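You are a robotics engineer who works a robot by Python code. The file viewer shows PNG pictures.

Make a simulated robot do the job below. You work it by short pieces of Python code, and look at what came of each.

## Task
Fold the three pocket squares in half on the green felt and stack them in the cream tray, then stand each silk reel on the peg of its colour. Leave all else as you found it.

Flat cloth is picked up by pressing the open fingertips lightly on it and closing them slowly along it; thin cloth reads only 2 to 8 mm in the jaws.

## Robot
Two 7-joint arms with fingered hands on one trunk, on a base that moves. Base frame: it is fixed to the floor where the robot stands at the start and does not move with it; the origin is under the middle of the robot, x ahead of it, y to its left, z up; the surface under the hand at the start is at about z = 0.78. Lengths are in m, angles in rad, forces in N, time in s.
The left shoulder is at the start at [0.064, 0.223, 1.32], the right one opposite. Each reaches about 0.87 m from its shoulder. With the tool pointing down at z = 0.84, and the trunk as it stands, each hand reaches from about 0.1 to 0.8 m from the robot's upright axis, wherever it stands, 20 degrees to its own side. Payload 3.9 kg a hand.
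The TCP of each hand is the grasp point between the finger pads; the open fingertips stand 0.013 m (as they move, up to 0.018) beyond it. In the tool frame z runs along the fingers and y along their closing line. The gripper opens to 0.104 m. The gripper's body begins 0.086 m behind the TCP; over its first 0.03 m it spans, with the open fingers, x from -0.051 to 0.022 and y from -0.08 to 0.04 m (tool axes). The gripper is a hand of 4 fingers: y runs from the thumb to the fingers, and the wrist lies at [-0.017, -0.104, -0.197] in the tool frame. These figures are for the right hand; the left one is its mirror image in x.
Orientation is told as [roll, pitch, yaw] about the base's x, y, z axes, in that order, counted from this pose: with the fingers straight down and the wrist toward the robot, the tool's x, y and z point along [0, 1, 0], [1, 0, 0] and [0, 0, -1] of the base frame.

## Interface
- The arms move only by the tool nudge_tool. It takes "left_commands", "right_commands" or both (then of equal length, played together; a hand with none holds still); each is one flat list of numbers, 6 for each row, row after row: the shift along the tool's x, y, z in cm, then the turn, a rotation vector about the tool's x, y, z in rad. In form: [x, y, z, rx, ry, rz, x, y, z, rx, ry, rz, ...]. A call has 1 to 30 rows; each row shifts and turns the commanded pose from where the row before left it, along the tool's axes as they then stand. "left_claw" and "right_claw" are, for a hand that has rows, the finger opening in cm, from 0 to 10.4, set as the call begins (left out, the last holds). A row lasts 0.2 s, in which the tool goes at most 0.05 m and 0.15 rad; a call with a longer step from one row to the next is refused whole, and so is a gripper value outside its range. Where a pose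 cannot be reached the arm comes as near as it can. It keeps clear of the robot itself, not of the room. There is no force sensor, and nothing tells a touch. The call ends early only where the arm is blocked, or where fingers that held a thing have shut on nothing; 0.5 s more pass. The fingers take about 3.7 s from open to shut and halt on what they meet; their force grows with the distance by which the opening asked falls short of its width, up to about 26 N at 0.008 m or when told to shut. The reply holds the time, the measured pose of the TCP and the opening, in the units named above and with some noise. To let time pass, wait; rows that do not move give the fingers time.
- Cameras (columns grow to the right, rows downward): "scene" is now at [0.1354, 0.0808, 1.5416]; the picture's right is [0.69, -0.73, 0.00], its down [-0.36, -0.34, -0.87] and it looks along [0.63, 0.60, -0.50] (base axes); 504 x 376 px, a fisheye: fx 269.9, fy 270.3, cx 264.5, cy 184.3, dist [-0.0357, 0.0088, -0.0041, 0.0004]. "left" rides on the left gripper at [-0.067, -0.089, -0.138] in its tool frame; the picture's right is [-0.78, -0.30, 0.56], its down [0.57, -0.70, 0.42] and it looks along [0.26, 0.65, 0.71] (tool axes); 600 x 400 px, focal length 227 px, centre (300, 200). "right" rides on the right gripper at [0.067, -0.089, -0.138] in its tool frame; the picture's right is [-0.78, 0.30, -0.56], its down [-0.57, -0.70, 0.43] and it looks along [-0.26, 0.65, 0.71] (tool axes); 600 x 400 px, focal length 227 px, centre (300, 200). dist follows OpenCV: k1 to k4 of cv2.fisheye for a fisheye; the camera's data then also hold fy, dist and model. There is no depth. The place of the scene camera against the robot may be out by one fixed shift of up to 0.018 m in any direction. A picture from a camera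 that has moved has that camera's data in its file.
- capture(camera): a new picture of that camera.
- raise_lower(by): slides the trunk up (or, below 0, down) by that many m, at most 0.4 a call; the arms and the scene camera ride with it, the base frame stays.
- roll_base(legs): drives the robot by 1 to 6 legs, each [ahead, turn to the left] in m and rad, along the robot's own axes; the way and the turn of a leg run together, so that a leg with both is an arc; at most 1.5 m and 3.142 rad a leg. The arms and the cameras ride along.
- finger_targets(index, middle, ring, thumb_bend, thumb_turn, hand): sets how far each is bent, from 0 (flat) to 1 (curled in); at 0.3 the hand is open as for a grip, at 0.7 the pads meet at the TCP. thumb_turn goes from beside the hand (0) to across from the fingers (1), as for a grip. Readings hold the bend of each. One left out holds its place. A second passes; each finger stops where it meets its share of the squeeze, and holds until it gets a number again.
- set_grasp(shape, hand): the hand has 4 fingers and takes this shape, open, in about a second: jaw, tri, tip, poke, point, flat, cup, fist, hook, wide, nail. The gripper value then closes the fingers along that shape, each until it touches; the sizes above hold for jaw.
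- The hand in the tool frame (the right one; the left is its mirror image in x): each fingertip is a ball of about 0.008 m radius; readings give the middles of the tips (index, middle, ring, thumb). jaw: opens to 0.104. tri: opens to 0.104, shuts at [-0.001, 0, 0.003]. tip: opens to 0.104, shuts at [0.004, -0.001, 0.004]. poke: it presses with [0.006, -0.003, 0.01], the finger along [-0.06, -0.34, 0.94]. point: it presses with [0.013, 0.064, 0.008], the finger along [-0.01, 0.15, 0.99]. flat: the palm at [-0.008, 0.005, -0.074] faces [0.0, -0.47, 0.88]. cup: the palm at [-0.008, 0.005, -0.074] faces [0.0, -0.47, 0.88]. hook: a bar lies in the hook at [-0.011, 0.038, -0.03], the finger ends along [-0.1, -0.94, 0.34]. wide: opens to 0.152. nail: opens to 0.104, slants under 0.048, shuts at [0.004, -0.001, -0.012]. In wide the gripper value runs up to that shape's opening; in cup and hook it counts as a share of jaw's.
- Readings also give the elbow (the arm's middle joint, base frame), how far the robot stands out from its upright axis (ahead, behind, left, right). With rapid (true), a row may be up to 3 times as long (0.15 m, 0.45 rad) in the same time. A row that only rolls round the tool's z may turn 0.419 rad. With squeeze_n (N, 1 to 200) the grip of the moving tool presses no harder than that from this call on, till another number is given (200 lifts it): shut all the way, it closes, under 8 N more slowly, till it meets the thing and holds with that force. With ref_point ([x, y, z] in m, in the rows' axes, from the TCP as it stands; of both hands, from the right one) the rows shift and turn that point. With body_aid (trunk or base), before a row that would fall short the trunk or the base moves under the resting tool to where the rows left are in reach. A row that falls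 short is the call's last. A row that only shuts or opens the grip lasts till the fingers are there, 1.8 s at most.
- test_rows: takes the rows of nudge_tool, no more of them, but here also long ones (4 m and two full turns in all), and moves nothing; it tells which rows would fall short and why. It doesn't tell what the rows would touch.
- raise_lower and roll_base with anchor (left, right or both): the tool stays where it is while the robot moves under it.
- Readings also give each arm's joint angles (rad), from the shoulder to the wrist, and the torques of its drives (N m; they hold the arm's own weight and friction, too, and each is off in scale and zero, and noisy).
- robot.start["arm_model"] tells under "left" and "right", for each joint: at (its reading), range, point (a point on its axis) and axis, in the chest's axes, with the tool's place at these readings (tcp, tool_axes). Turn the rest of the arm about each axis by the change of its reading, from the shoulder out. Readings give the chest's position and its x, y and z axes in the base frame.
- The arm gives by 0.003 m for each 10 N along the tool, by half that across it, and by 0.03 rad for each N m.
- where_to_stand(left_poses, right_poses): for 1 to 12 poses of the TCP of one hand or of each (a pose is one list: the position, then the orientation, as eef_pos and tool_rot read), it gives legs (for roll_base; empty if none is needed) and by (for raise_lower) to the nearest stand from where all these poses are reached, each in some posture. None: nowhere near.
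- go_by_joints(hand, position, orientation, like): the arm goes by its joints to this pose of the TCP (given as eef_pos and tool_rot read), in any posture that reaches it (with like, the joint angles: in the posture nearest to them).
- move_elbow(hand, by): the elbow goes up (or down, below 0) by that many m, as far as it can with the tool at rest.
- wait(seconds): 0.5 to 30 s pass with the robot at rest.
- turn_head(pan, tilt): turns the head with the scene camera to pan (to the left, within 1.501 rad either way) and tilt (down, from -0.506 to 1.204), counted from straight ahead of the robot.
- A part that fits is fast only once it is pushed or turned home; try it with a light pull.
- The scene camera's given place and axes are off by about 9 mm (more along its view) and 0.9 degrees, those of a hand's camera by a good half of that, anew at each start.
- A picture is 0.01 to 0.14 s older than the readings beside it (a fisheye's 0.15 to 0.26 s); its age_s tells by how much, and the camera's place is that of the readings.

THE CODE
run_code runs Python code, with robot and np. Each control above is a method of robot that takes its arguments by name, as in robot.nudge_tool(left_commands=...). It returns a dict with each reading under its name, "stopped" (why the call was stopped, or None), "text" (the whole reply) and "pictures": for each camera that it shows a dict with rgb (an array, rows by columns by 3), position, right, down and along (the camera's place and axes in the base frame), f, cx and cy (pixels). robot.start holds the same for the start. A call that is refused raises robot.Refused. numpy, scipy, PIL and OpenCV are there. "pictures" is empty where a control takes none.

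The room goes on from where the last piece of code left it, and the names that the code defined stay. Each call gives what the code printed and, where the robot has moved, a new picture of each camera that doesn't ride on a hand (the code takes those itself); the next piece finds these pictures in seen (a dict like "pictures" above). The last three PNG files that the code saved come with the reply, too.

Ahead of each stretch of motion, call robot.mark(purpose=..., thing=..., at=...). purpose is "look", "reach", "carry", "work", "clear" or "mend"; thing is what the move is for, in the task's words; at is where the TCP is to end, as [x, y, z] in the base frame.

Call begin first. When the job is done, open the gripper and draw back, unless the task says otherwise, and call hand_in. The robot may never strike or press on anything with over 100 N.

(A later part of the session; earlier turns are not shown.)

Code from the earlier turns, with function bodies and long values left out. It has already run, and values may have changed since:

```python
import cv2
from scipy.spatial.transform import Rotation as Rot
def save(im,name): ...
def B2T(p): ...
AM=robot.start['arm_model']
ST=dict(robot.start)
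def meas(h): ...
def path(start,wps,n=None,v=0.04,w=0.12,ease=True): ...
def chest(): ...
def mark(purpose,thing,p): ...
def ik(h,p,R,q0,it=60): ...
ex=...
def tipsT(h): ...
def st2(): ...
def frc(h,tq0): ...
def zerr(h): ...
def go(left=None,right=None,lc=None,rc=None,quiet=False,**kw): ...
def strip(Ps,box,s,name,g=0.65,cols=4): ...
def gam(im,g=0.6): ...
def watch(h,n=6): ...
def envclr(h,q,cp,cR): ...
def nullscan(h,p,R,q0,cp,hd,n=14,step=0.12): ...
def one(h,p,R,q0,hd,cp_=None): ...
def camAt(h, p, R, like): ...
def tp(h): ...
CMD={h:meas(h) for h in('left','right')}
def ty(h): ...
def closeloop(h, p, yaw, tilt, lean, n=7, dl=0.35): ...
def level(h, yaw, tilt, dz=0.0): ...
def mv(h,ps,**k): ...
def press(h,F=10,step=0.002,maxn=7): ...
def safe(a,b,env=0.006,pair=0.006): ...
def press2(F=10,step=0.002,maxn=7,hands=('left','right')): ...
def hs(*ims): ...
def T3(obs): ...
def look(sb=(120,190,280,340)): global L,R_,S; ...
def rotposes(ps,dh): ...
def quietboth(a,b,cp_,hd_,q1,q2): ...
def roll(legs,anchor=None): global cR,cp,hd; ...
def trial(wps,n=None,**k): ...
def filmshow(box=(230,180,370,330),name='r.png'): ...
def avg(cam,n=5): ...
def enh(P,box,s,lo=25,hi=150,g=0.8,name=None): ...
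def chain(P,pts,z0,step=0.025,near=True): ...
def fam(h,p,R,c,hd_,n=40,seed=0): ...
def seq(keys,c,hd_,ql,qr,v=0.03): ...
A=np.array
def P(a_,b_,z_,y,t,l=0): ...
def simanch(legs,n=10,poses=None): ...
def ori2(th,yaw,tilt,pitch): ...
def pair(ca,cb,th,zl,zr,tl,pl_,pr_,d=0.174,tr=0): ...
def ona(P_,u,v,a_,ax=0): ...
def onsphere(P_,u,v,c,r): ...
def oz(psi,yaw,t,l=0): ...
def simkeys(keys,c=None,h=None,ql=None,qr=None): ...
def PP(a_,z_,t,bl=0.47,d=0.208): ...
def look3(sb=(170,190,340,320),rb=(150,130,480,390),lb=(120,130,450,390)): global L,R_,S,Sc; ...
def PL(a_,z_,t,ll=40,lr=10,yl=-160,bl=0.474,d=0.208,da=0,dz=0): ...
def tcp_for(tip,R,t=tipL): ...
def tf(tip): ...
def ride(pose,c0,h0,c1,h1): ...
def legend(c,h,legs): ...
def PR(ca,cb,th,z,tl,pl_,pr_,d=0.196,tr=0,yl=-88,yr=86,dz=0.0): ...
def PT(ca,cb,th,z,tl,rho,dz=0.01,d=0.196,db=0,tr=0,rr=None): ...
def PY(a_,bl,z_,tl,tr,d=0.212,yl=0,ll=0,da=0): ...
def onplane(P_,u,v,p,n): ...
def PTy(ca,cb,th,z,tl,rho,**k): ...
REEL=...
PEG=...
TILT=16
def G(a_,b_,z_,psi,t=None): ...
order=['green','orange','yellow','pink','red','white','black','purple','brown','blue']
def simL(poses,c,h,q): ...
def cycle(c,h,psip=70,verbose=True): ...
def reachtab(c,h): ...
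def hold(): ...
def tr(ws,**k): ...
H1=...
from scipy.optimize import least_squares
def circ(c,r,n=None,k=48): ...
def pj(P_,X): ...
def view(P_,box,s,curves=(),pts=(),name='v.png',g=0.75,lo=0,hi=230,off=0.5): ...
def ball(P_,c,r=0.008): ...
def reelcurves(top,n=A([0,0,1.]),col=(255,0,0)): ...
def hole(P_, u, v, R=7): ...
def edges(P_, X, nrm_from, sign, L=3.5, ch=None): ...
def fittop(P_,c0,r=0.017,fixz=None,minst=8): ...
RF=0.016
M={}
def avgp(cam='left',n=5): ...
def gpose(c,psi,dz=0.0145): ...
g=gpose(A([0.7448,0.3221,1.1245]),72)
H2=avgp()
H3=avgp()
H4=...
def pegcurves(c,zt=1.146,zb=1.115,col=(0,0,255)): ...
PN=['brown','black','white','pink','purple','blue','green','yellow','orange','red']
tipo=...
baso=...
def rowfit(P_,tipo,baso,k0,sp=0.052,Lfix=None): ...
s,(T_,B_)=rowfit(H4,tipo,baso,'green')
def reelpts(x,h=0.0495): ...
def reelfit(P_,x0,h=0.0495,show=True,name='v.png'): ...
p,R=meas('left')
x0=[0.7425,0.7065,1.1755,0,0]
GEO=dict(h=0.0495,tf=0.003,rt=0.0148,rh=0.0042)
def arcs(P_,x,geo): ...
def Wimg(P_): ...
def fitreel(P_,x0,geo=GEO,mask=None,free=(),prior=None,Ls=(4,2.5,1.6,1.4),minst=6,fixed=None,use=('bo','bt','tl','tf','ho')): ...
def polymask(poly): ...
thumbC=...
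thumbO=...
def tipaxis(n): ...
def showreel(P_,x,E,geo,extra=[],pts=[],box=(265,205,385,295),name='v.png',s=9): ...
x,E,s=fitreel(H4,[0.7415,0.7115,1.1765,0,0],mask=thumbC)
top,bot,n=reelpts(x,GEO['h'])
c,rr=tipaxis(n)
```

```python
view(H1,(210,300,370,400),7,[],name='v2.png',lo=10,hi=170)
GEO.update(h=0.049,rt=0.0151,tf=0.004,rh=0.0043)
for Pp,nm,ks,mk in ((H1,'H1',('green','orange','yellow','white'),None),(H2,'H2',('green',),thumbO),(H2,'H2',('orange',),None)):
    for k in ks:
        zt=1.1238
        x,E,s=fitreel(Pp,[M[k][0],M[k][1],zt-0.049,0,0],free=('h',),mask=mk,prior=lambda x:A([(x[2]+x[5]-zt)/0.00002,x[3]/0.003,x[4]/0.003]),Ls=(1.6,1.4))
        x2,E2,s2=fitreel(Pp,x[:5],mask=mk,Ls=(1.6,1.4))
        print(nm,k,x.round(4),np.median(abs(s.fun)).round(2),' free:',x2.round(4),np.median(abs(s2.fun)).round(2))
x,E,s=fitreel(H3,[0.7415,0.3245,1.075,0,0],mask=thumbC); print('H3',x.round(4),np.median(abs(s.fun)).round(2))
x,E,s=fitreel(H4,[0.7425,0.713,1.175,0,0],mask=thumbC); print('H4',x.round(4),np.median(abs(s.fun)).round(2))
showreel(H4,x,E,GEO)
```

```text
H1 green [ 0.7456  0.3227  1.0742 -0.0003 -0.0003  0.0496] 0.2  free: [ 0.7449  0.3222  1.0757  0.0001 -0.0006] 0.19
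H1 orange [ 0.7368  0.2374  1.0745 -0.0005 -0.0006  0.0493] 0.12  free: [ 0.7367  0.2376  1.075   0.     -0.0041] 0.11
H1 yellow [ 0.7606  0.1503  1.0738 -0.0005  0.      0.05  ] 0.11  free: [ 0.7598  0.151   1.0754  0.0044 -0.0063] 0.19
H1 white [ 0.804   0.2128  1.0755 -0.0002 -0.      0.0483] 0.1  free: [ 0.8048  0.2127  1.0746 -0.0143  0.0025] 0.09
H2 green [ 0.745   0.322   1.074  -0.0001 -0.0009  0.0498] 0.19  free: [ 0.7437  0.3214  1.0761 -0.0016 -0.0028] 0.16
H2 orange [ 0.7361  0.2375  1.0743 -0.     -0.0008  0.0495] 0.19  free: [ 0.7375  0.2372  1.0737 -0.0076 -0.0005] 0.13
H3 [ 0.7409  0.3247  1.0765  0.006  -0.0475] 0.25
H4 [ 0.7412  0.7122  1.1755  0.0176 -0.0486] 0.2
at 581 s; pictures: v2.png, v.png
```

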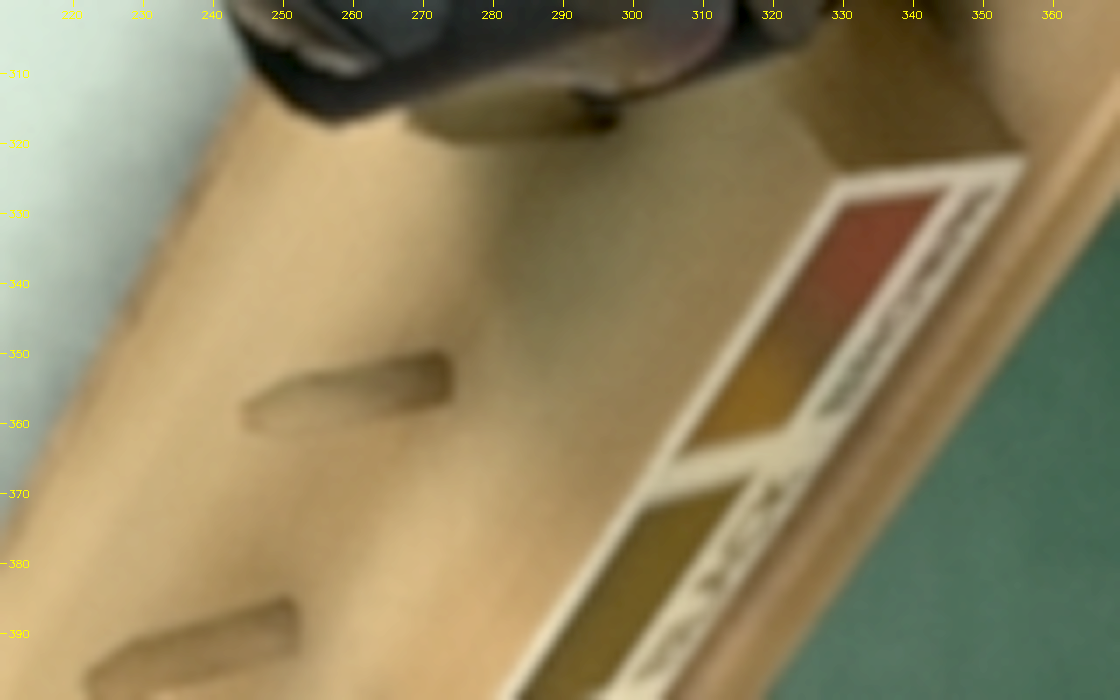

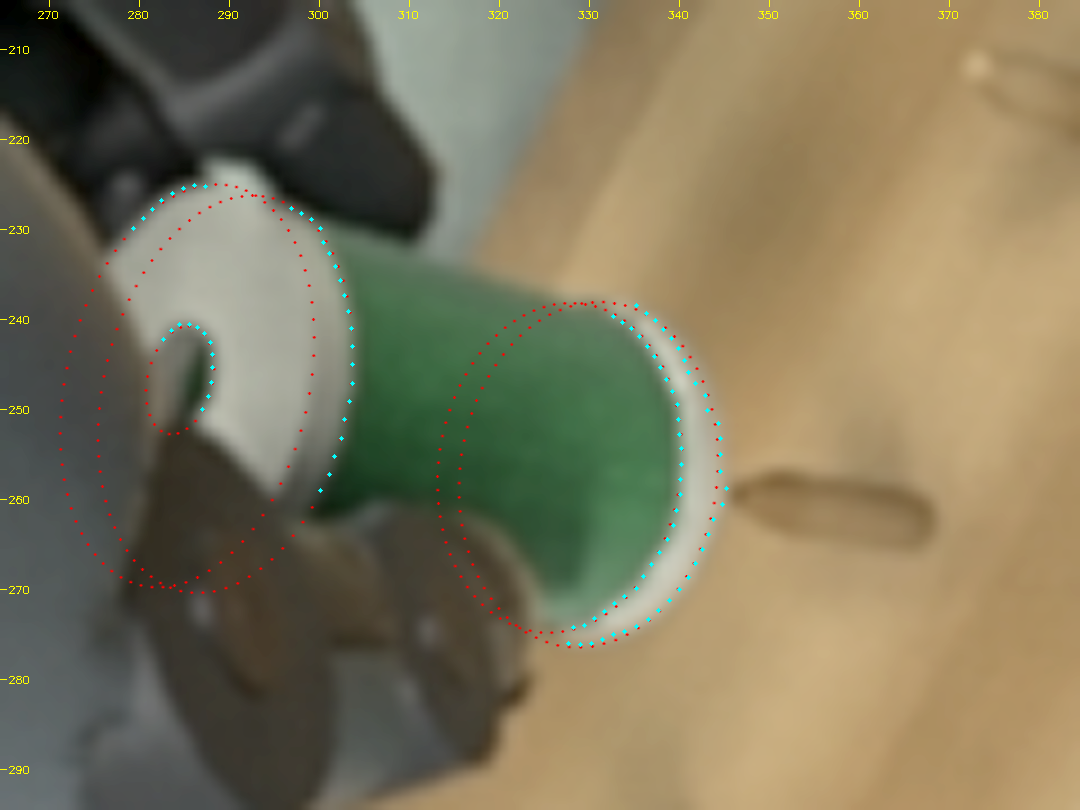

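```python
s1,(T1,B1)=rowfit(H1,{'brown':(268.3,316.3),'black':(245.3,358.5),'white':(223.2,396.7)},{'brown':(295,315.7),'black':(271,353.6),'white':(249,389.5)},'black',Lfix=0.0306); print(s1.x,s1.fun.round(1))
print('H1 black',T1['black'],'H4 black',T_['black'],' H4 green',T_['green'])
print('rack front-right foot',ona(H1,356,321.5,1.074,2),' top corner',ona(H1,329,326,1.114,2))
GEO.update(h=0.0497)
x,E,s=fitreel(H4,[0.7425,0.713,1.175,0,0],mask=thumbC,prior=lambda x:A([(x[2]-1.1748)/0.0001])); print('H4',x.round(4),np.median(abs(s.fun)).round(2)); xH4=x
```

```text
[0.7493 0.4553 1.1394 0.013  0.0051 0.0283 0.031 ] [ 0.6  0.4 -0.5 -0.  -0.4 -0.1 -0.4 -0.4  0.3  0.3  0.9 -0.2  0.4  0.2  0.8  0. ]
H1 black [0.7493 0.4553 1.1394] H4 black [0.7507 0.455  1.1412]  H4 green [0.7462 0.715  1.1438]
rack front-right foot [0.7141 0.3726 1.074 ]  top corner [0.7119 0.3712 1.114 ]
H4 [ 0.7418  0.7125  1.1748  0.008  -0.054 ] 0.2
at 581 s; pictures: none, as the robot has not moved
```

```python
def aim(x,tip,nz,dz):
    # pose that puts the held reel (fit x, measured frame) on the peg axis, foot dz above the tip
    top,bot,n=reelpts(x,GEO['h']); pm,Rm=meas('left'); ax=np.cross(n,nz); Q=Rot.from_rotvec(ax).as_matrix()
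    tgt=tip+nz*dz; pm2=tgt+Q@(pm-bot); pc,Rc=CMD['left']
    return (pc+(pm2-pm),Q@Rc)
nz=Rot.from_rotvec(s.x[3:6]*0+A([0.0098,0.0024,0.0172])).as_matrix()[:,2]
g=aim(xH4,T_['green'],nz,0.004); print(g[0],CMD['left'][0])
def inhand(x):
    top,bot,n=reelpts(x,GEO['h']); p,R=meas('left'); return R.T@(bot-p),R.T@n
def outhand(ih):
    p,R=meas('left'); n=R@ih[1]; return np.r_[p+R@ih[0],n[:2]/n[2]]
IH=inhand(xH4); print('in hand',IH)
mv('left',path(CMD['left'],[g],n=3)); print(meas('left')[0]-CMD['left'][0])
H5=avgp(); x,E,s=fitreel(H5,outhand(IH),mask=thumbC,prior=lambda x:A([(x[2]-outhand(IH)[2])/0.0001]),Ls=(2,1.6,1.4)); print(x.round(4),outhand(IH).round(4)); xH5=x
ex=[(circ(B_[k],0.0033,k=16),(0,0,255)) for k in PN]; pt=[(A([T_[k] for k in PN]),(0,0,255))]
showreel(H5,x,E,GEO,ex,pt,box=(255,160,415,330),s=7)
```

```text
Traceback (most recent call last):
  File "code343", line 6, in <module>
    nz=Rot.from_rotvec(s.x[3:6]*0+A([0.0098,0.0024,0.0172])).as_matrix()[:,2]
                       ~~~~~~~~~~^~~~~~~~~~~~~~~~~~~~~~~~~~
ValueError: operands could not be broadcast together with shapes (2,) (3,)
at 581 s; pictures: none, as the robot has not moved
```

```python
nz=Rot.from_rotvec([0.0098,0.0024,0.0172]).as_matrix()[:,2]
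g=aim(xH4,T_['green'],nz,0.004); print(g[0],CMD['left'][0])
def inhand(x):
    top,bot,n=reelpts(x,GEO['h']); p,R=meas('left'); return R.T@(bot-p),R.T@n
def outhand(ih):
    p,R=meas('left'); n=R@ih[1]; return np.r_[p+R@ih[0],n[:2]/n[2]]
IH=inhand(xH4); print('in hand',IH)
mv('left',path(CMD['left'],[g],n=3)); print(meas('left')[0]-CMD['left'][0])
H5=avgp(); x,E,s=fitreel(H5,outhand(IH),mask=thumbC,prior=lambda x:A([(x[2]-outhand(IH)[2])/0.0001]),Ls=(2,1.6,1.4)); print(x.round(4),outhand(IH).round(4)); xH5=x
ex=[(circ(B_[k],0.0033,k=16),(0,0,255)) for k in PN]; pt=[(A([T_[k] for k in PN]),(0,0,255))]
showreel(H5,x,E,GEO,ex,pt,box=(255,160,415,330),s=7)
```

```text
[0.7482 0.712  1.1831] [0.744 0.708 1.21 ]
in hand (array([-0.0073, -0.003 ,  0.0354]), array([ 0.2317,  0.0275, -0.9724]))
[-0.0004  0.0008  0.0006]
[0.746  0.714  1.1476 0.0167 0.0111] [ 0.7464  0.7148  1.1476  0.0002 -0.0088]
at 582 s; pictures: scene, v.png
```

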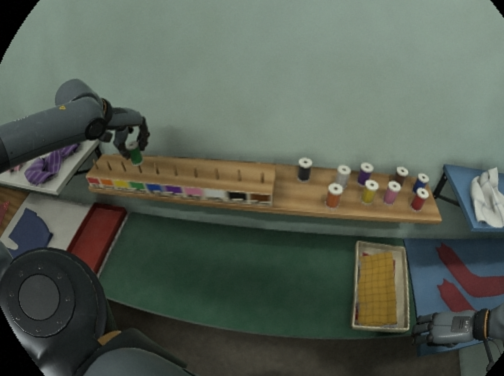

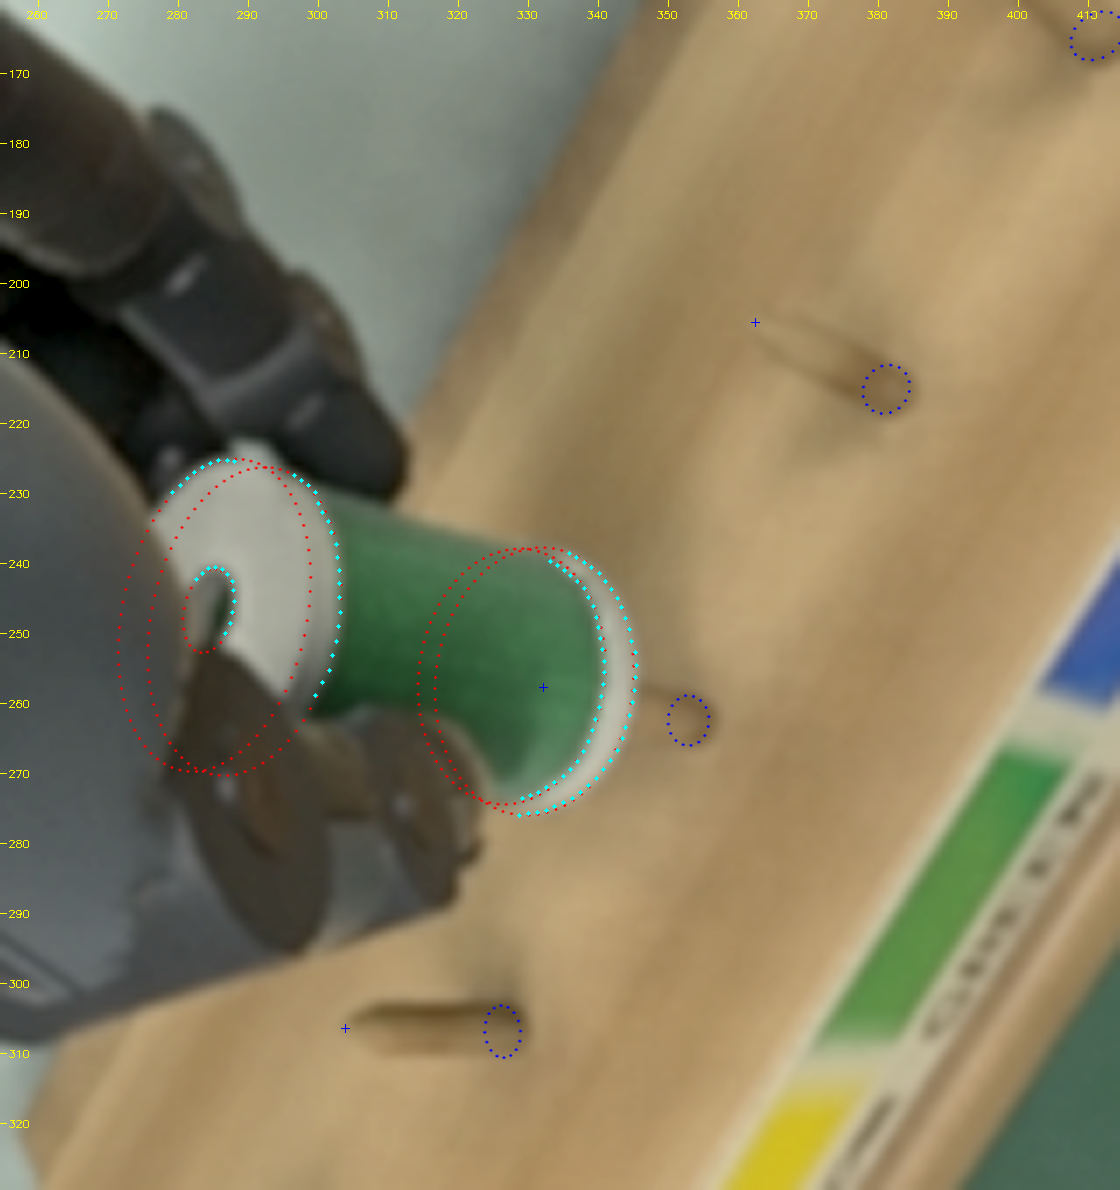

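```python
def down(d,n=3,dxy=(0,0)):
    p,R=CMD['left']; return mv('left',path(CMD['left'],[(p-nz*d+A([*dxy,0]),R)],n=n,ease=False))
def shiftpx(Pa,Pb,box=(296,228,342,272)):
    # image shift of the held reel between two hand pictures (edge fit of flanges)
    xa=Pa['fit']; ca=pj(Pa,A(reelpts(xa,GEO['h'])[:2])); cb=pj(Pb,A(reelpts(Pb['fit'],GEO['h'])[:2])); return (cb-ca).round(1)
def refit(ih,Ls=(3,2,1.5),**k):
    P_=avgp(n=3); x0=outhand(ih); x,E,s=fitreel(P_,x0,mask=thumbC,prior=lambda x:A([(x[2]-x0[2])/0.0003]),Ls=Ls,**k); P_['fit']=x; P_['E']=E; return P_
H5['fit']=xH5; IH=inhand(xH5); tq0=A(ST['left_joint torques'])
down(0.015,3,(0,0.0005)); H6=refit(IH); sh=shiftpx(H5,H6); print(sh,H6['fit'].round(4),zerr('left'),frc('left',tq0).round(1),ST['left_fingertips'])
showreel(H6,H6['fit'],H6['E'],GEO,ex,pt,box=(255,190,385,320),s=7)
```

```text
[[-0.5  0.5]
 [ 1.5 -0.3]] [0.7444 0.713  1.133  0.048  0.0467] 0.0010726697732805768 [-3.2  0.4  0.8] [[-0.0082, 0.0182, 0.0039], [0.0103, 0.0191, 0.0044], [0.0299, -0.0041, -0.0643], [0.0007, -0.0224, 0.0021]]
at 583 s; pictures: scene, v.png
```

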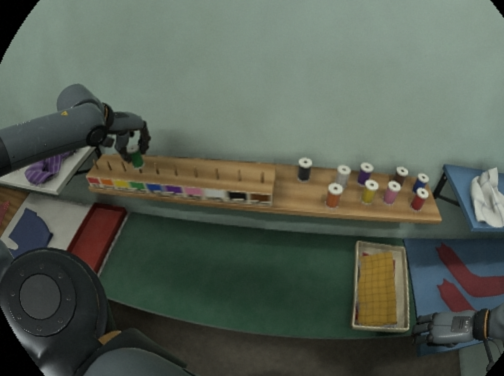

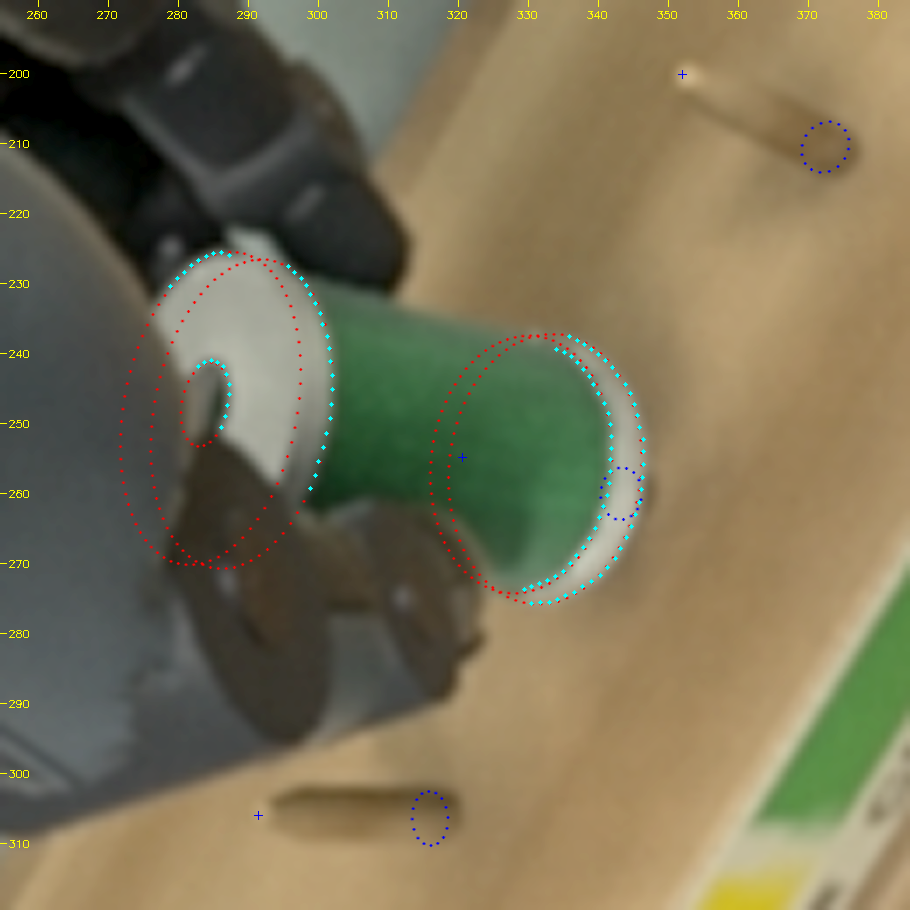

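```python
IH=inhand(H6['fit'])
down(0.0185,4,(-0.0015,-0.0015)); H7=refit(IH); sh=shiftpx(H6,H7); print(sh,H7['fit'].round(4),zerr('left'),frc('left',tq0).round(1),ST['left_fingertips'])
showreel(H7,H7['fit'],H7['E'],GEO,ex,pt,box=(255,190,385,320),s=7)
```

```text
[[ 0.7 -0.4]
 [-2.5  1.2]] [ 0.7447  0.7139  1.1154  0.0011 -0.0162] 0.001971728154483321 [0.9 1.  1.7] [[-0.0082, 0.0182, 0.0039], [0.011, 0.0189, 0.0033], [0.0299, -0.0041, -0.0643], [0.0007, -0.0224, 0.0021]]
at 584 s; pictures: scene, v.png
```

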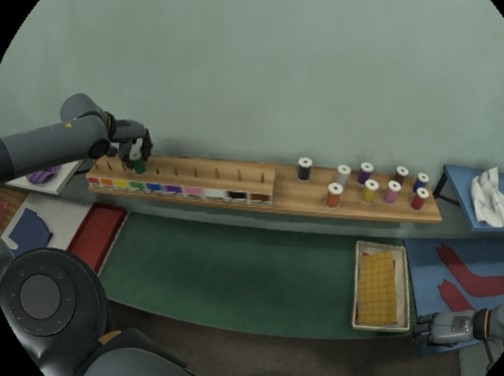

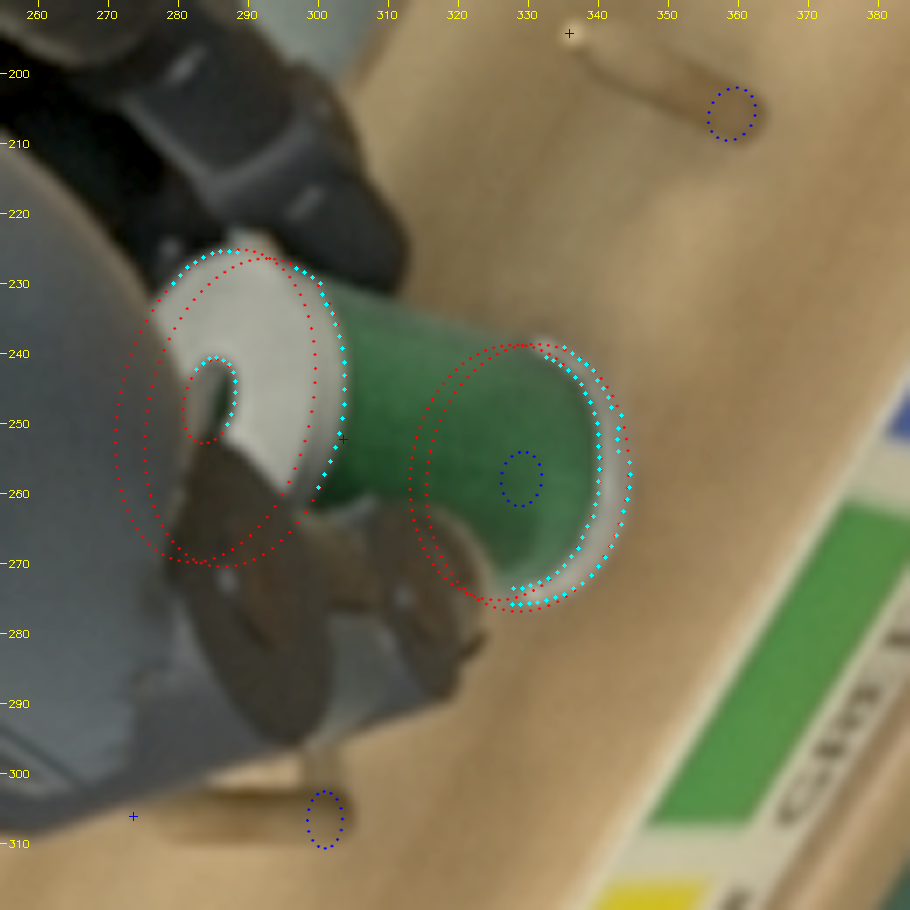

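```python
mark('clear','green silk reel',CMD['left'][0]+A([0,0,0.05]))
mv('left',[CMD['left']],c=5.0); print(ST['time'],ST['left_grip_width'])
H8=avgp(n=3); x0=H7['fit']; x,E,s=fitreel(H8,x0,mask=thumbO,prior=lambda x:A([x[3]-nz[0],x[4]-nz[1]])/0.002); print(x.round(4),np.median(abs(s.fun)).round(2))
x2,E,s=fitreel(H8,x0,mask=thumbO,prior=lambda x:A([(x[2]-1.1135)/0.0001])); print(x2.round(4))
showreel(H8,x,E,GEO,ex,pt,box=(255,190,385,320),s=7)
```

```text
585.7 0.0492
[ 0.7459  0.7145  1.1143  0.0023 -0.0096] 0.2
[ 0.7466  0.7146  1.1135  0.0032 -0.0038]
at 586 s; pictures: scene, v.png
```

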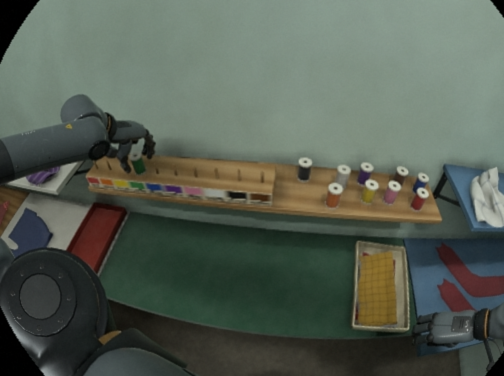

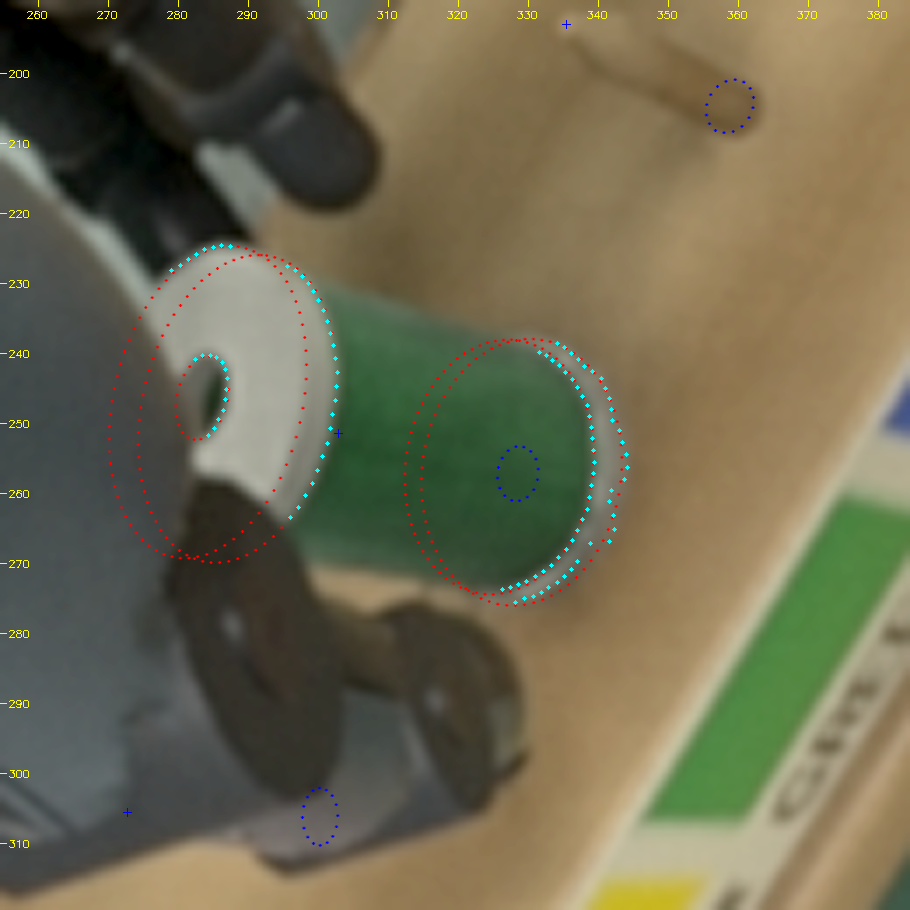

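```python
for k in ('white','purple','yellow'): REEL[k]=tuple(M[k][:2].round(4))
for k,d in (('red',(0.001,0.003)),('blue',(0.001,0.003)),('brown',(0.001,0.003)),('pink',(0.001,0.003)),('black',(0,0))): REEL[k]=(REEL[k][0]+d[0],REEL[k][1]+d[1])
def gpose(c,psi,dz=0.0145):
    R=oz(psi,-90,TILT); off=R@A([0.0005,-0.0022,0.0035]); return (A([c[0]-off[0],c[1]-off[1],c[2]-dz]),R)
def fingers(pose,op):
    p,R=pose; y=op/2+0.009; S=[]
    for x in(-0.010,0.011):
        S+=[(A([x,y,0.004]),.008),(A([x,y+.006,-0.011]),.0095),(A([x,y+.011,-0.026]),.0105),(A([x,y+.013,-0.045]),.011)]
    S+=[(A([0,-y,0.003]),.009),(A([0,-y-.008,-0.012]),.011),(A([0,-y-.015,-0.027]),.014),(A([0.032,-0.005,-0.052]),.009),(A([0.034,0.025,-0.04]),.011),(A([0.038,0.028,-0.075]),.014)]
    return [(p+R@c,r) for c,r in S]
def clear(pose,op,others,zt=1.124):
    w=(9,'')
    for c,r in fingers(pose,op):
        for k,xy in others.items():
            d=np.hypot(max(0,np.hypot(*(c[:2]-A(xy)))-0.016),max(0,c[2]-zt))-r; w=min(w,(round(float(d),4),k))
        w=min(w,(round(float(0.866-c[0]-r),4),'wall'))
        w=min(w,(round(float(np.linalg.norm(np.maximum(0,np.maximum(A([0.712,0.371,1.07])-c,c-A([0.84,0.9,1.115]))))-r),4),'rack')) if zt<1.13 else w
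    return w
left=[k for k in order if k!='green']
for i,k in enumerate(left):
    oth={j:REEL[j] for j in left[i+1:]}
    print(k,[(psi,clear(gpose([*REEL[k],1.124],psi),0.047,oth)) for psi in (-15,0,15,30,45,60,70)])
print('peg',[(psi,clear(gpose([0.7455,0.6,1.164],psi),0.047,{'l':(0.7455,0.652),'r':(0.7455,0.548)},1.164)) for psi in (30,45,55,65,75)])
```

```text
orange [(-15, (0.0281, 'yellow')), (0, (0.0226, 'yellow')), (15, (0.0206, 'yellow')), (30, (0.0159, 'yellow')), (45, (0.0079, 'white')), (60, (0.0042, 'white')), (70, (0.0053, 'white'))]
yellow [(-15, (-0.0042, 'pink')), (0, (-0.0064, 'pink')), (15, (-0.0068, 'pink')), (30, (-0.0077, 'pink')), (45, (-0.0016, 'pink')), (60, (0.0044, 'purple')), (70, (-0.0009, 'purple'))]
pink [(-15, (0.0103, 'red')), (0, (0.0059, 'red')), (15, (0.0043, 'red')), (30, (0.0094, 'brown')), (45, (0.0046, 'brown')), (60, (0.0051, 'brown')), (70, (0.0005, 'brown'))]
red [(-15, (0.0342, 'blue')), (0, (0.0256, 'blue')), (15, (0.0162, 'blue')), (30, (0.008, 'blue')), (45, (-0.0004, 'blue')), (60, (-0.0048, 'blue')), (70, (-0.0034, 'blue'))]
white [(-15, (0.0051, 'purple')), (0, (-0.0022, 'purple')), (15, (-0.0032, 'purple')), (30, (-0.0047, 'purple')), (45, (-0.0044, 'purple')), (60, (0.0005, 'purple')), (70, (0.0074, 'purple'))]
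black [(-15, (0.0146, 'rack')), (0, (0.0151, 'rack')), (15, (0.0104, 'wall')), (30, (0.0059, 'wall')), (45, (0.0025, 'wall')), (60, (-0.0031, 'wall')), (70, (-0.0067, 'wall'))]
purple [(-15, (0.0194, 'wall')), (0, (0.0124, 'wall')), (15, (0.006, 'wall')), (30, (0.0015, 'wall')), (45, (-0.0019, 'wall')), (60, (-0.0075, 'wall')), (70, (-0.0111, 'wall'))]
brown [(-15, (-0.0032, 'blue')), (0, (-0.0065, 'blue')), (15, (-0.0039, 'blue')), (30, (-0.0011, 'wall')), (45, (-0.0045, 'wall')), (60, (-0.0101, 'wall')), (70, (-0.0137, 'wall'))]
blue [(-15, (0.0338, 'wall')), (0, (0.0268, 'wall')), (15, (0.0204, 'wall')), (30, (0.0159, 'wall')), (45, (0.0125, 'wall')), (60, (0.0069, 'wall')), (70, (0.0033, 'wall'))]
peg [(30, (-0.0095, 'r')), (45, (-0.0025, 'r')), (55, (0.0047, 'r')), (65, (0.0122, 'r')), (75, (0.0198, 'r'))]
at 586 s; pictures: none, as the robot has not moved
```

```python
import itertools,functools
PS=(-15,-5,5,15,30,45,60,70)
pairc={(k,psi,j):clear(gpose([*REEL[k],1.124],psi),0.047,{j:REEL[j]})[0] for k in left for j in left if j!=k for psi in PS}
solo={(k,psi):clear(gpose([*REEL[k],1.124],psi),0.047,{})[0] for k in left for psi in PS}
@functools.lru_cache(None)
def best(rem):
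    if not rem: return (0,())
    out=[]
    for k in rem:
        r2=tuple(j for j in rem if j!=k)
        opts=[]
        for psi in PS:
            if k in('blue','brown') and psi<-5: continue
            c=min([solo[k,psi]]+[pairc[k,psi,j] for j in r2]); opts.append((np.exp(-min(c,0.016)/0.003)+0.0002*abs(70-psi),psi,c))
        o=min(opts); b_=best(r2); out.append((o[0]+b_[0],((k,o[1],o[2]),)+b_[1]))
    return min(out)
print(best(tuple(left)))
print(best(tuple(k for k in left if k!='orange')))
```

```text
(np.float64(0.2112566187235976), (('black', 5, 0.0145), ('orange', 30, 0.0159), ('red', 15, 0.0162), ('blue', 30, 0.0159), ('brown', -5, 0.0122), ('white', 70, 0.0074), ('pink', 70, 0.0303), ('purple', -15, 0.0194), ('yellow', 70, 0.0514)))
(np.float64(0.1982650248166874), (('black', 5, 0.0145), ('red', 15, 0.0162), ('blue', 30, 0.0159), ('brown', -5, 0.0122), ('white', 70, 0.0074), ('pink', 70, 0.0303), ('purple', -15, 0.0194), ('yellow', 70, 0.0514)))
at 586 s; pictures: none, as the robot has not moved
```

```python
order=['orange','black','red','blue','brown','white','pink','purple','yellow']
PSI=dict(orange=30,black=5,red=15,blue=25,brown=-5,white=70,pink=65,purple=-10,yellow=60)
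PEG={k:(float(T_[k][0]),float(T_[k][1])) for k in PN}; PSIP=66
def reachkeys(cur,k):
    c=REEL[k]; p=cur[0]; ps=PSI[k]; hv=gpose([*c,1.124],ps); t=hv[0]
    mid=lambda f,z,a_=None:G(p[0]+(t[0]-p[0])*f if a_ is None else a_,p[1]+(t[1]-p[1])*f,z,PSIP+(ps-PSIP)*f)
    fb=min(0.85,max(0.5,(p[1]-0.37)/(p[1]-t[1])))
    return [(p+A([0,0,0.035]),cur[1]),mid(min(0.3,0.04/(p[1]-t[1])),1.208),mid(fb,1.205),(t+A([0,0.004,0.062]),hv[1]),(t+A([0,0,0.045]),hv[1])]
def carrykeys(cur,k,psip=None):
    psip=PSIP if psip is None else psip
    p=cur[0]; t=A([PEG[k][0]+0.001,PEG[k][1]-0.003,1.21]); ps=PSI[k]
    mid=lambda f,z:G(p[0]+(t[0]-p[0])*f,p[1]+(t[1]-p[1])*f,z,ps+(psip-ps)*f)
    f1=min(0.3,0.03/(t[1]-p[1])); f2=float(np.clip((0.34-p[1])/(t[1]-p[1]),f1+0.1,0.7)); f3=max(f2+0.1,1-0.03/(t[1]-p[1]))
    return [(p+A([0,0,0.045]),cur[1]),mid(f1,1.195),mid(f2,1.222),mid(f3,1.222),G(*t,psip)]
cp,cR=chest(); hd=np.degrees(np.arctan2(cR[1,0],cR[0,0]))
def simQ(cur,keys,q):
    qs=[]; e_=0
    for p,R in path(cur,keys):
        q,e=ik('left',cR.T@(p-cp),cR.T@R,q); qs.append(q); e_=max(e_,e)
    qs=A(qs); lo,hi=np.array(AM['left']['range']).T; mg=np.minimum(qs-lo,hi-qs).min(0)
    return q,'n%d err%.4f marg j%d %.2f j6max %.2f dq %.2f'%(len(qs),e_,mg.argmin()+1,mg.min(),qs[:,5].max(),abs(np.diff(qs,axis=0)).max())
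q=A(ST['left_joint angles']); cur=CMD['left']; print(q,ST['left_elbow'])
for k in order:
    g=gpose([*REEL[k],1.124],PSI[k]); q,t=simQ(cur,reachkeys(cur,k)+[g],q); print(k,q.round(2),t)
    ks=carrykeys(g,k); cur=(ks[-1][0]-A([0,0,0.06]),ks[-1][1]); q,t=simQ(g,ks+[cur],q); print('     ',q.round(2),t)
```

```text
[ 1.33   2.339 -1.707  2.227  1.328 -0.545  0.251] [0.0939, 0.8291, 1.443]
orange [ 1.36  1.21 -1.5   2.16  0.84 -0.9   0.74] n17 err0.0000 marg j4 0.07 j6max -0.59 dq 0.14
      [ 1.36  2.34 -1.74  1.96  1.75 -0.56 -0.32] n20 err0.0000 marg j4 0.08 j6max -0.56 dq 0.13
black [ 1.4   1.33 -1.49  1.89  1.65 -0.61 -0.41] n18 err0.0000 marg j2 0.19 j6max -0.60 dq 0.12
      [ 1.41  1.78 -1.59  2.41  0.87 -1.04  1.04] n14 err0.0000 marg j4 0.10 j6max -0.64 dq 0.18
red [ 1.57  0.52 -1.54  1.46  1.13 -0.79  0.44] n16 err0.0000 marg j4 0.10 j6max -0.79 dq 0.14
      [ 1.46  2.32 -1.81  1.78  1.93 -0.61 -0.57] n27 err0.0000 marg j4 0.11 j6max -0.61 dq 0.14
blue [ 1.54  0.31 -1.46  1.07  1.14 -0.85  0.37] n27 err0.0000 marg j4 0.18 j6max -0.66 dq 0.15
      [ 1.21  2.28 -1.58  2.32  1.16 -0.59  0.46] n23 err0.0000 marg j4 0.14 j6max -0.59 dq 0.15
brown [ 1.46  0.52 -1.31  1.16  1.61 -0.81 -0.53] n20 err0.0000 marg j4 0.16 j6max -0.62 dq 0.16
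      [ 1.36  1.6  -1.48  2.36  0.87 -1.16  1.12] n16 err0.0000 marg j4 0.14 j6max -0.83 dq 0.20
white [ 1.47  0.87 -1.54  1.78  0.87 -1.33  1.28] n10 err0.0000 marg j4 0.14 j6max -1.18 dq 0.15
      [ 1.26  1.95 -1.49  2.43  0.9  -0.92  0.93] n13 err0.0000 marg j4 0.08 j6max -0.92 dq 0.14
pink [ 1.56  0.52 -1.55  1.53  0.92 -1.34  1.28] n15 err0.0000 marg j4 0.08 j6max -0.95 dq 0.16
      [ 1.28  2.09 -1.56  2.42  0.94 -0.8   0.8 ] n17 err0.0000 marg j4 0.09 j6max -0.80 dq 0.15
purple [ 1.41  0.86 -1.35  1.48  1.76 -0.78 -0.68] n16 err0.0000 marg j4 0.09 j6max -0.78 dq 0.19
      [ 1.29  2.2  -1.62  2.38  1.03 -0.69  0.64] n17 err0.0000 marg j4 0.13 j6max -0.69 dq 0.15
yellow [ 1.5   0.75 -1.54  1.79  0.85 -1.31  1.24] n17 err0.0000 marg j4 0.09 j6max -0.73 dq 0.15
      [ 1.31  2.35 -1.7   2.11  1.54 -0.53 -0.05] n21 err0.0000 marg j4 0.10 j6max -0.53 dq 0.14
at 586 s; pictures: none, as the robot has not moved
```

```python
PLACED=['green']
def pathclear(ps,op,skip=None,held=None):
    w=(9,); dense=[]
    prev=CMD['left']
    for q_ in ps: dense+=path(prev,[q_],n=3,ease=False); prev=q_
    for i,pose in enumerate(dense):
        w=min(w,clear(pose,op,{j:REEL[j] for j in REEL if j not in PLACED and j!=skip})+(i//3,))
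        w=min(w,clear(pose,op,{j+'P':PEG[j] for j in PLACED if j!=skip},1.165)+(i//3,))
        if held is not None:
            b_=pose[0]+pose[1]@held[0]
            for j in REEL:
                if j==skip: 
                    obs=[(PEG[j],0.003,1.145)]
                else: obs=[(PEG[j],0.016,1.165)] if j in PLACED else [(REEL[j],0.016,1.125),(PEG[j],0.003,1.145)]
                for xy,r,zt in obs: w=min(w,(round(float(np.hypot(max(0,np.hypot(*(b_[:2]-A(xy)))-0.016-r),max(0,b_[2]-zt))),4),'held-'+j,i//3))
            w=min(w,(round(float(np.hypot(max(0,0.371-0.016-b_[1]),max(0,b_[2]-1.115))),4),'held-rack',i//3))
    return w
def reach(k,last):
    mark('reach',k+' silk reel',gpose([*REEL[k],1.124],PSI[k])[0])
    ps,ok=tr(reachkeys(CMD['left'],k)); w=pathclear(ps[2:],0.05,skip=last if False else None) if False else pathclear(ps,0.05,skip=last); print(len(ps),ok,w)
    if ok and w[0]>0.003:
        mv('left',ps,c=4.8); return survey(k)
def survey(k,name='v.png'):
    P_=avgp(n=4); cs=[]; zs=[]
    for j in REEL:
        if j in PLACED: continue
        c0=A([*REEL[j],1.124]); u,v=pj(P_,c0)[0]
        if not(25<u<575 and 25<v<375): continue
        try:
            c,r,e,n=fittop(P_,c0,fixz=1.124); c2,_,e2,n2=fittop(P_,c,r=RF)
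        except Exception as ex_: print(j,'fail'); continue
        print(j,c[:2].round(4),'r',round(r,5),'free',c2.round(4),'res',round(e2,2),n2,'d',(c[:2]-A(REEL[j])).round(4)); P_[j]=c2; P_[j+'0']=c
        cs+=[(circ(c2,RF),(255,0,0)),(circ(c2-A([0,0,0.0497]),RF),(0,255,255))]
    view(P_,(200,40,520,380),3,cs,name=name); return P_
HV=reach('orange','green'); print(ST['left_joint angles'])
```

```text
{'env': (0.072, 0, 'left', 'index', 'rack'), 'pair': (0.321, 15, 'cam', 'kn'), 'ik': (0.0, 15, 'right'), 'marg': (0.07, 7, 'left', 4), 'swmin': (0.329, 7, 'left'), 'swmax': (0.391, 15, 'left')} 
   ql [ 1.44  1.24 -1.45  2.18  0.98 -0.95  0.69] qr [ 1.    1.71 -1.78  2.09 -0.69  0.52  1.25]
16 True (0.0228, 'orange', 15)
red [0.7527 0.0152] r 0.01654 free [0.7478 0.0232 1.1288] res 0.11 71 d [0.0027 0.0002]
blue [ 0.8108 -0.0065] r 0.0165 free [0.8044 0.0018 1.1285] res 0.1 70 d [0.0028 0.    ]
brown [0.8271 0.0524] r 0.01615 free [0.8249 0.0544 1.1254] res 0.1 65 d [ 0.0021 -0.0006]
pink [0.7663 0.0905] r 0.01658 free [0.7605 0.0965 1.1291] res 0.1 72 d [ 0.0013 -0.0005]
yellow [0.7617 0.1489] r 0.01633 free [0.7584 0.1512 1.127 ] res 0.1 72 d [ 0.0018 -0.0019]
purple [0.8233 0.1538] r 0.01173 free [0.9042 0.1147 1.0706] res 0.09 18 d [0.0009 0.0006]
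white [0.8053 0.2113] r 0.01667 free [0.8215 0.2082 1.111 ] res 0.12 23 d [ 0.0023 -0.0017]
orange [0.7374 0.2368] r 0.0162 free [0.7358 0.2371 1.1258] res 0.11 71 d [ 0.0009 -0.0006]
black [0.8193 0.3053] r 0.01641 free [0.8138 0.3041 1.1277] res 0.1 57 d [0.0013 0.0003]
[1.449, 1.25, -1.464, 2.192, 0.967, -0.941, 0.698]
at 589 s; pictures: scene, v.png
```

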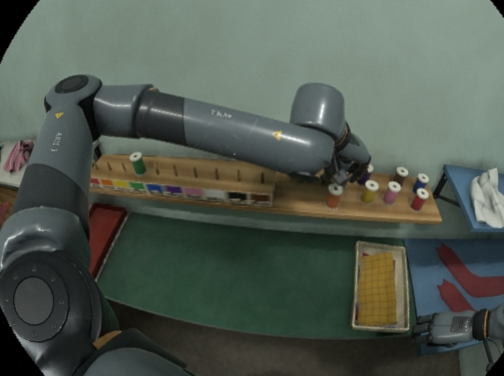

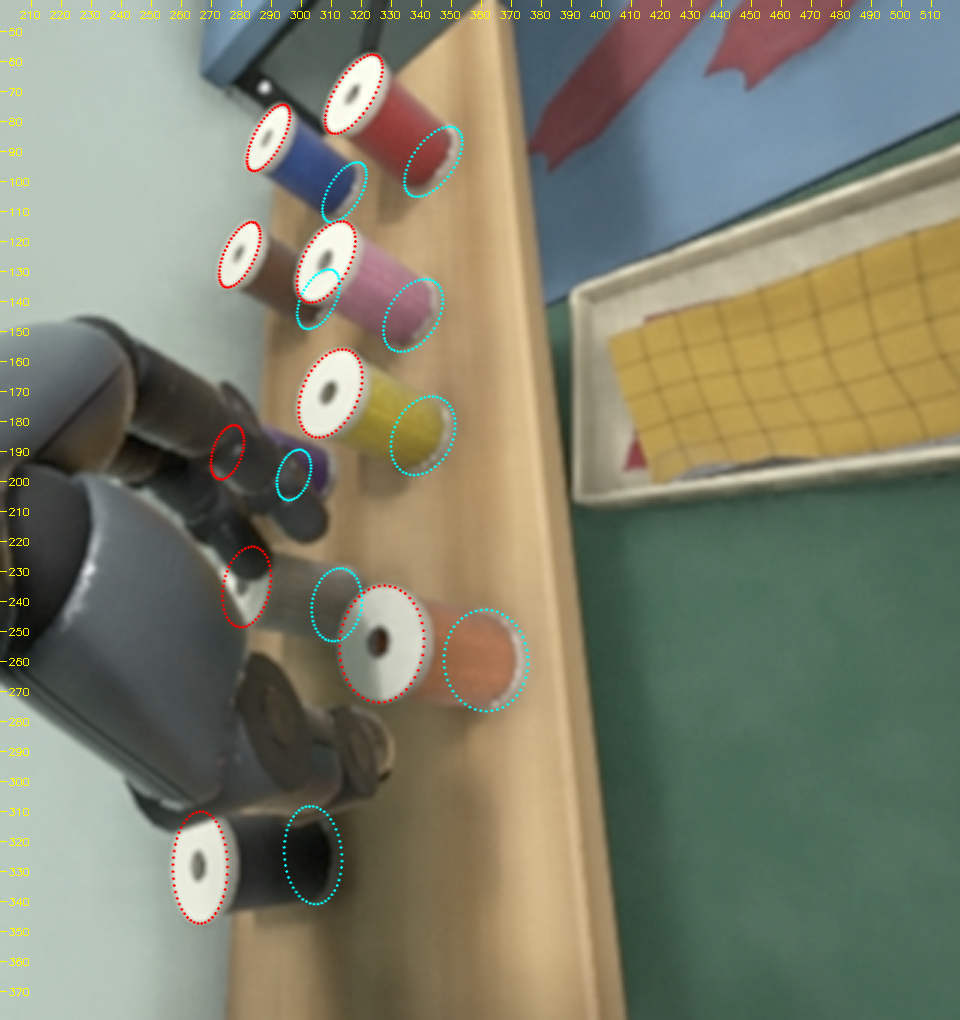

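```python
ZT=1.1243
def grasp(k,c,name='v.png'):
    g=gpose([c[0],c[1],ZT],PSI[k]); w=clear(g,0.048,{j:REEL[j] for j in REEL if j not in PLACED and j!=k}); print('clear',w)
    assert w[0]>0.003
    # keep the arm's standing offset out of the aim
    mv('left',path(CMD['left'],[g],n=3)); Pa=avgp(n=3)
    x,E,s=fitreel(Pa,[c[0],c[1],ZT-GEO['h'],0,0],mask=thumbO,prior=lambda x:A([(x[2]-ZT+GEO['h'])/0.0001,x[3]/0.003,x[4]/0.003]),Ls=(2.5,1.6,1.4))
    p,R=meas('left'); top,bot,n=reelpts(x,GEO['h']); m=R.T@(bot+n*0.0325-p); print('err',(p-g[0]).round(4),'reel',x.round(4),'in tool',m.round(4),'res',np.median(abs(s.fun)).round(2))
    if abs(m[0])>0.004 or abs(m[1]+0.002)>0.005:
        showreel(Pa,x,E,GEO,name=name); print('NOT CLOSED'); return None
    mv('left',[CMD['left']],c=0,squeeze_n=9); print('w',ST['left_grip_width'],ST['left_fingertips'])
    Pb=avgp(n=3); z0=x[2]+0.0004; x,E,s=fitreel(Pb,x,mask=thumbC,prior=lambda x:A([(x[2]-z0)/0.0001])); top,bot,n=reelpts(x,GEO['h'])
    ca,rr=tipaxis(n); p,R=meas('left'); print('held',x.round(4),'res',np.median(abs(s.fun)).round(2),'cam-tips',(R.T@(bot+n*(ca[2]-bot[2])/n[2]-ca)).round(4),round(rr,4))
    showreel(Pb,x,E,GEO,name=name); return inhand(x)
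print('green cam-tips',(oz(68,-90,16).T@(A([0.7418,0.7125,1.1748])+A([0.008,-0.054,1])*0.0336-A([0.7447,0.7132,1.2084]))).round(4))
IH=grasp('orange',(0.7370,0.2369)); print(IH)
```

```text
green cam-tips [-0.0032 -0.0015 -0.0009]
clear (0.0149, 'yellow')
err [0.0003 0.0008 0.002 ] reel [ 0.7367  0.2373  1.0746 -0.0169  0.    ] in tool [-0.001  -0.0025  0.0046] res 0.21
w 0.0216 [[-0.0079, 0.0172, 0.0032], [0.0109, 0.017, 0.0041], [0.0292, -0.007, -0.0595], [0.0005, -0.0236, 0.0037]]
held [ 0.7373  0.2389  1.075  -0.0377  0.0014] res 0.32 cam-tips [-0.0011 -0.0016 -0.0003] 0.0214
(array([-0.0083, -0.0033,  0.0362]), array([ 0.2493, -0.0151, -0.9683]))
at 593 s; pictures: scene, v.png
```

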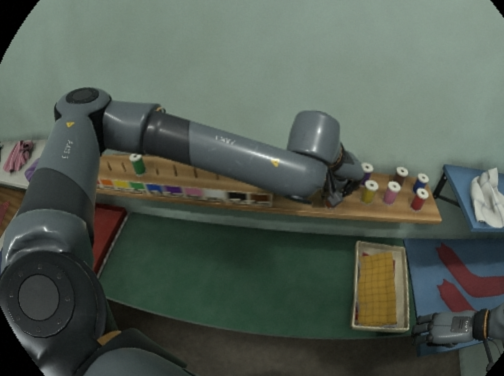

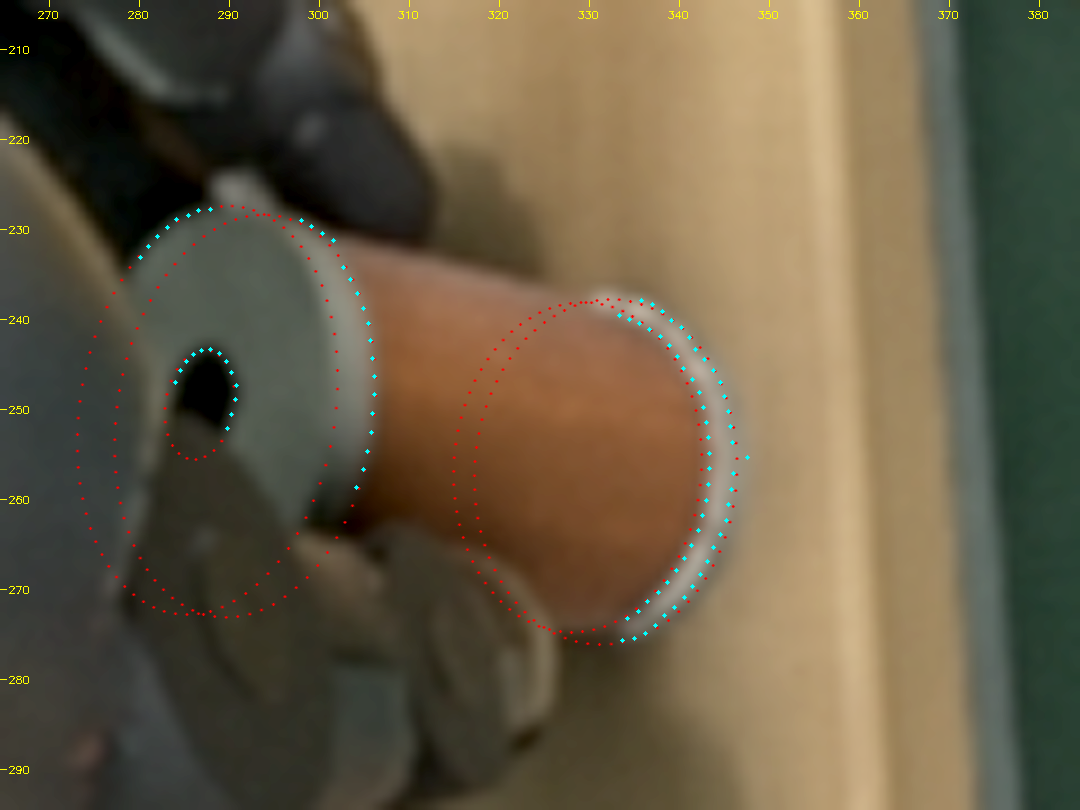

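```python
def pegview(P_,k,T,B,names=('v.png','v2.png')):
    ex=[(circ(B[j],0.0033,k=12),(0,0,255)) for j in PN if j not in PLACED]+[(circ(B[j]+A([0,0,0.0507]),RF),(0,0,255)) for j in PLACED]
    pt=[(A([T[j] for j in PN if j not in PLACED]),(0,0,255))]
    showreel(P_,P_['fit'],P_['E'],GEO,ex,pt,box=(260,195,400,360),s=7,name=names[0])
    view(P_,(340,20,510,230),6,ex,pt,name=names[1],lo=30,hi=210)
    print({j:(pj(P_,T[j])[0].round(1).tolist(),pj(P_,B[j])[0].round(1).tolist()) for j in PN if j not in PLACED and 0<pj(P_,T[j])[0][1]<400})
def carry(k):
    mark('carry',k+' silk reel',A([*PEG[k],1.15]))
    ps,ok=tr(carrykeys(CMD['left'],k)); w=pathclear(ps[2:],0.028,skip=k,held=IH); print(len(ps),ok,w)
    if ok and w[0]>0.006:
        mv('left',ps); print(ST['left_grip_width'],ST['left_joint angles']); P_=refit(IH); print(P_['fit'].round(4),outhand(IH).round(4)); pegview(P_,k,T_,B_); return P_
HP=carry('orange')
```

```text
{'env': (0.072, 0, 'left', 'index', 'shelf'), 'pair': (0.303, 0, 'cam', 'kn'), 'ik': (0.0, 18, 'right'), 'marg': (0.08, 8, 'left', 4), 'swmin': (0.333, 8, 'left'), 'swmax': (0.455, 18, 'left')} 
   ql [ 1.42  2.38 -1.62  1.94  1.81 -0.73 -0.35] qr [ 1.    1.71 -1.78  2.09 -0.69  0.51  1.25]
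19 True (0.0199, 'held-green', 12)
0.0224 [1.468, 2.388, -1.648, 1.934, 1.803, -0.754, -0.361]
[ 0.7421  0.8202  1.174   0.0104 -0.0248] [ 0.7439  0.8208  1.174  -0.0284 -0.019 ]
{'purple': ([464.2, 38.8], [474.5, 62.3]), 'blue': ([433.3, 99.1], [446.0, 116.5]), 'yellow': ([377.3, 208.3], [393.9, 215.7]), 'orange': ([351.8, 258.0], [370.0, 261.2]), 'red': ([327.9, 304.8], [347.4, 304.2])}
at 597 s; pictures: scene, v.png, v2.png
```

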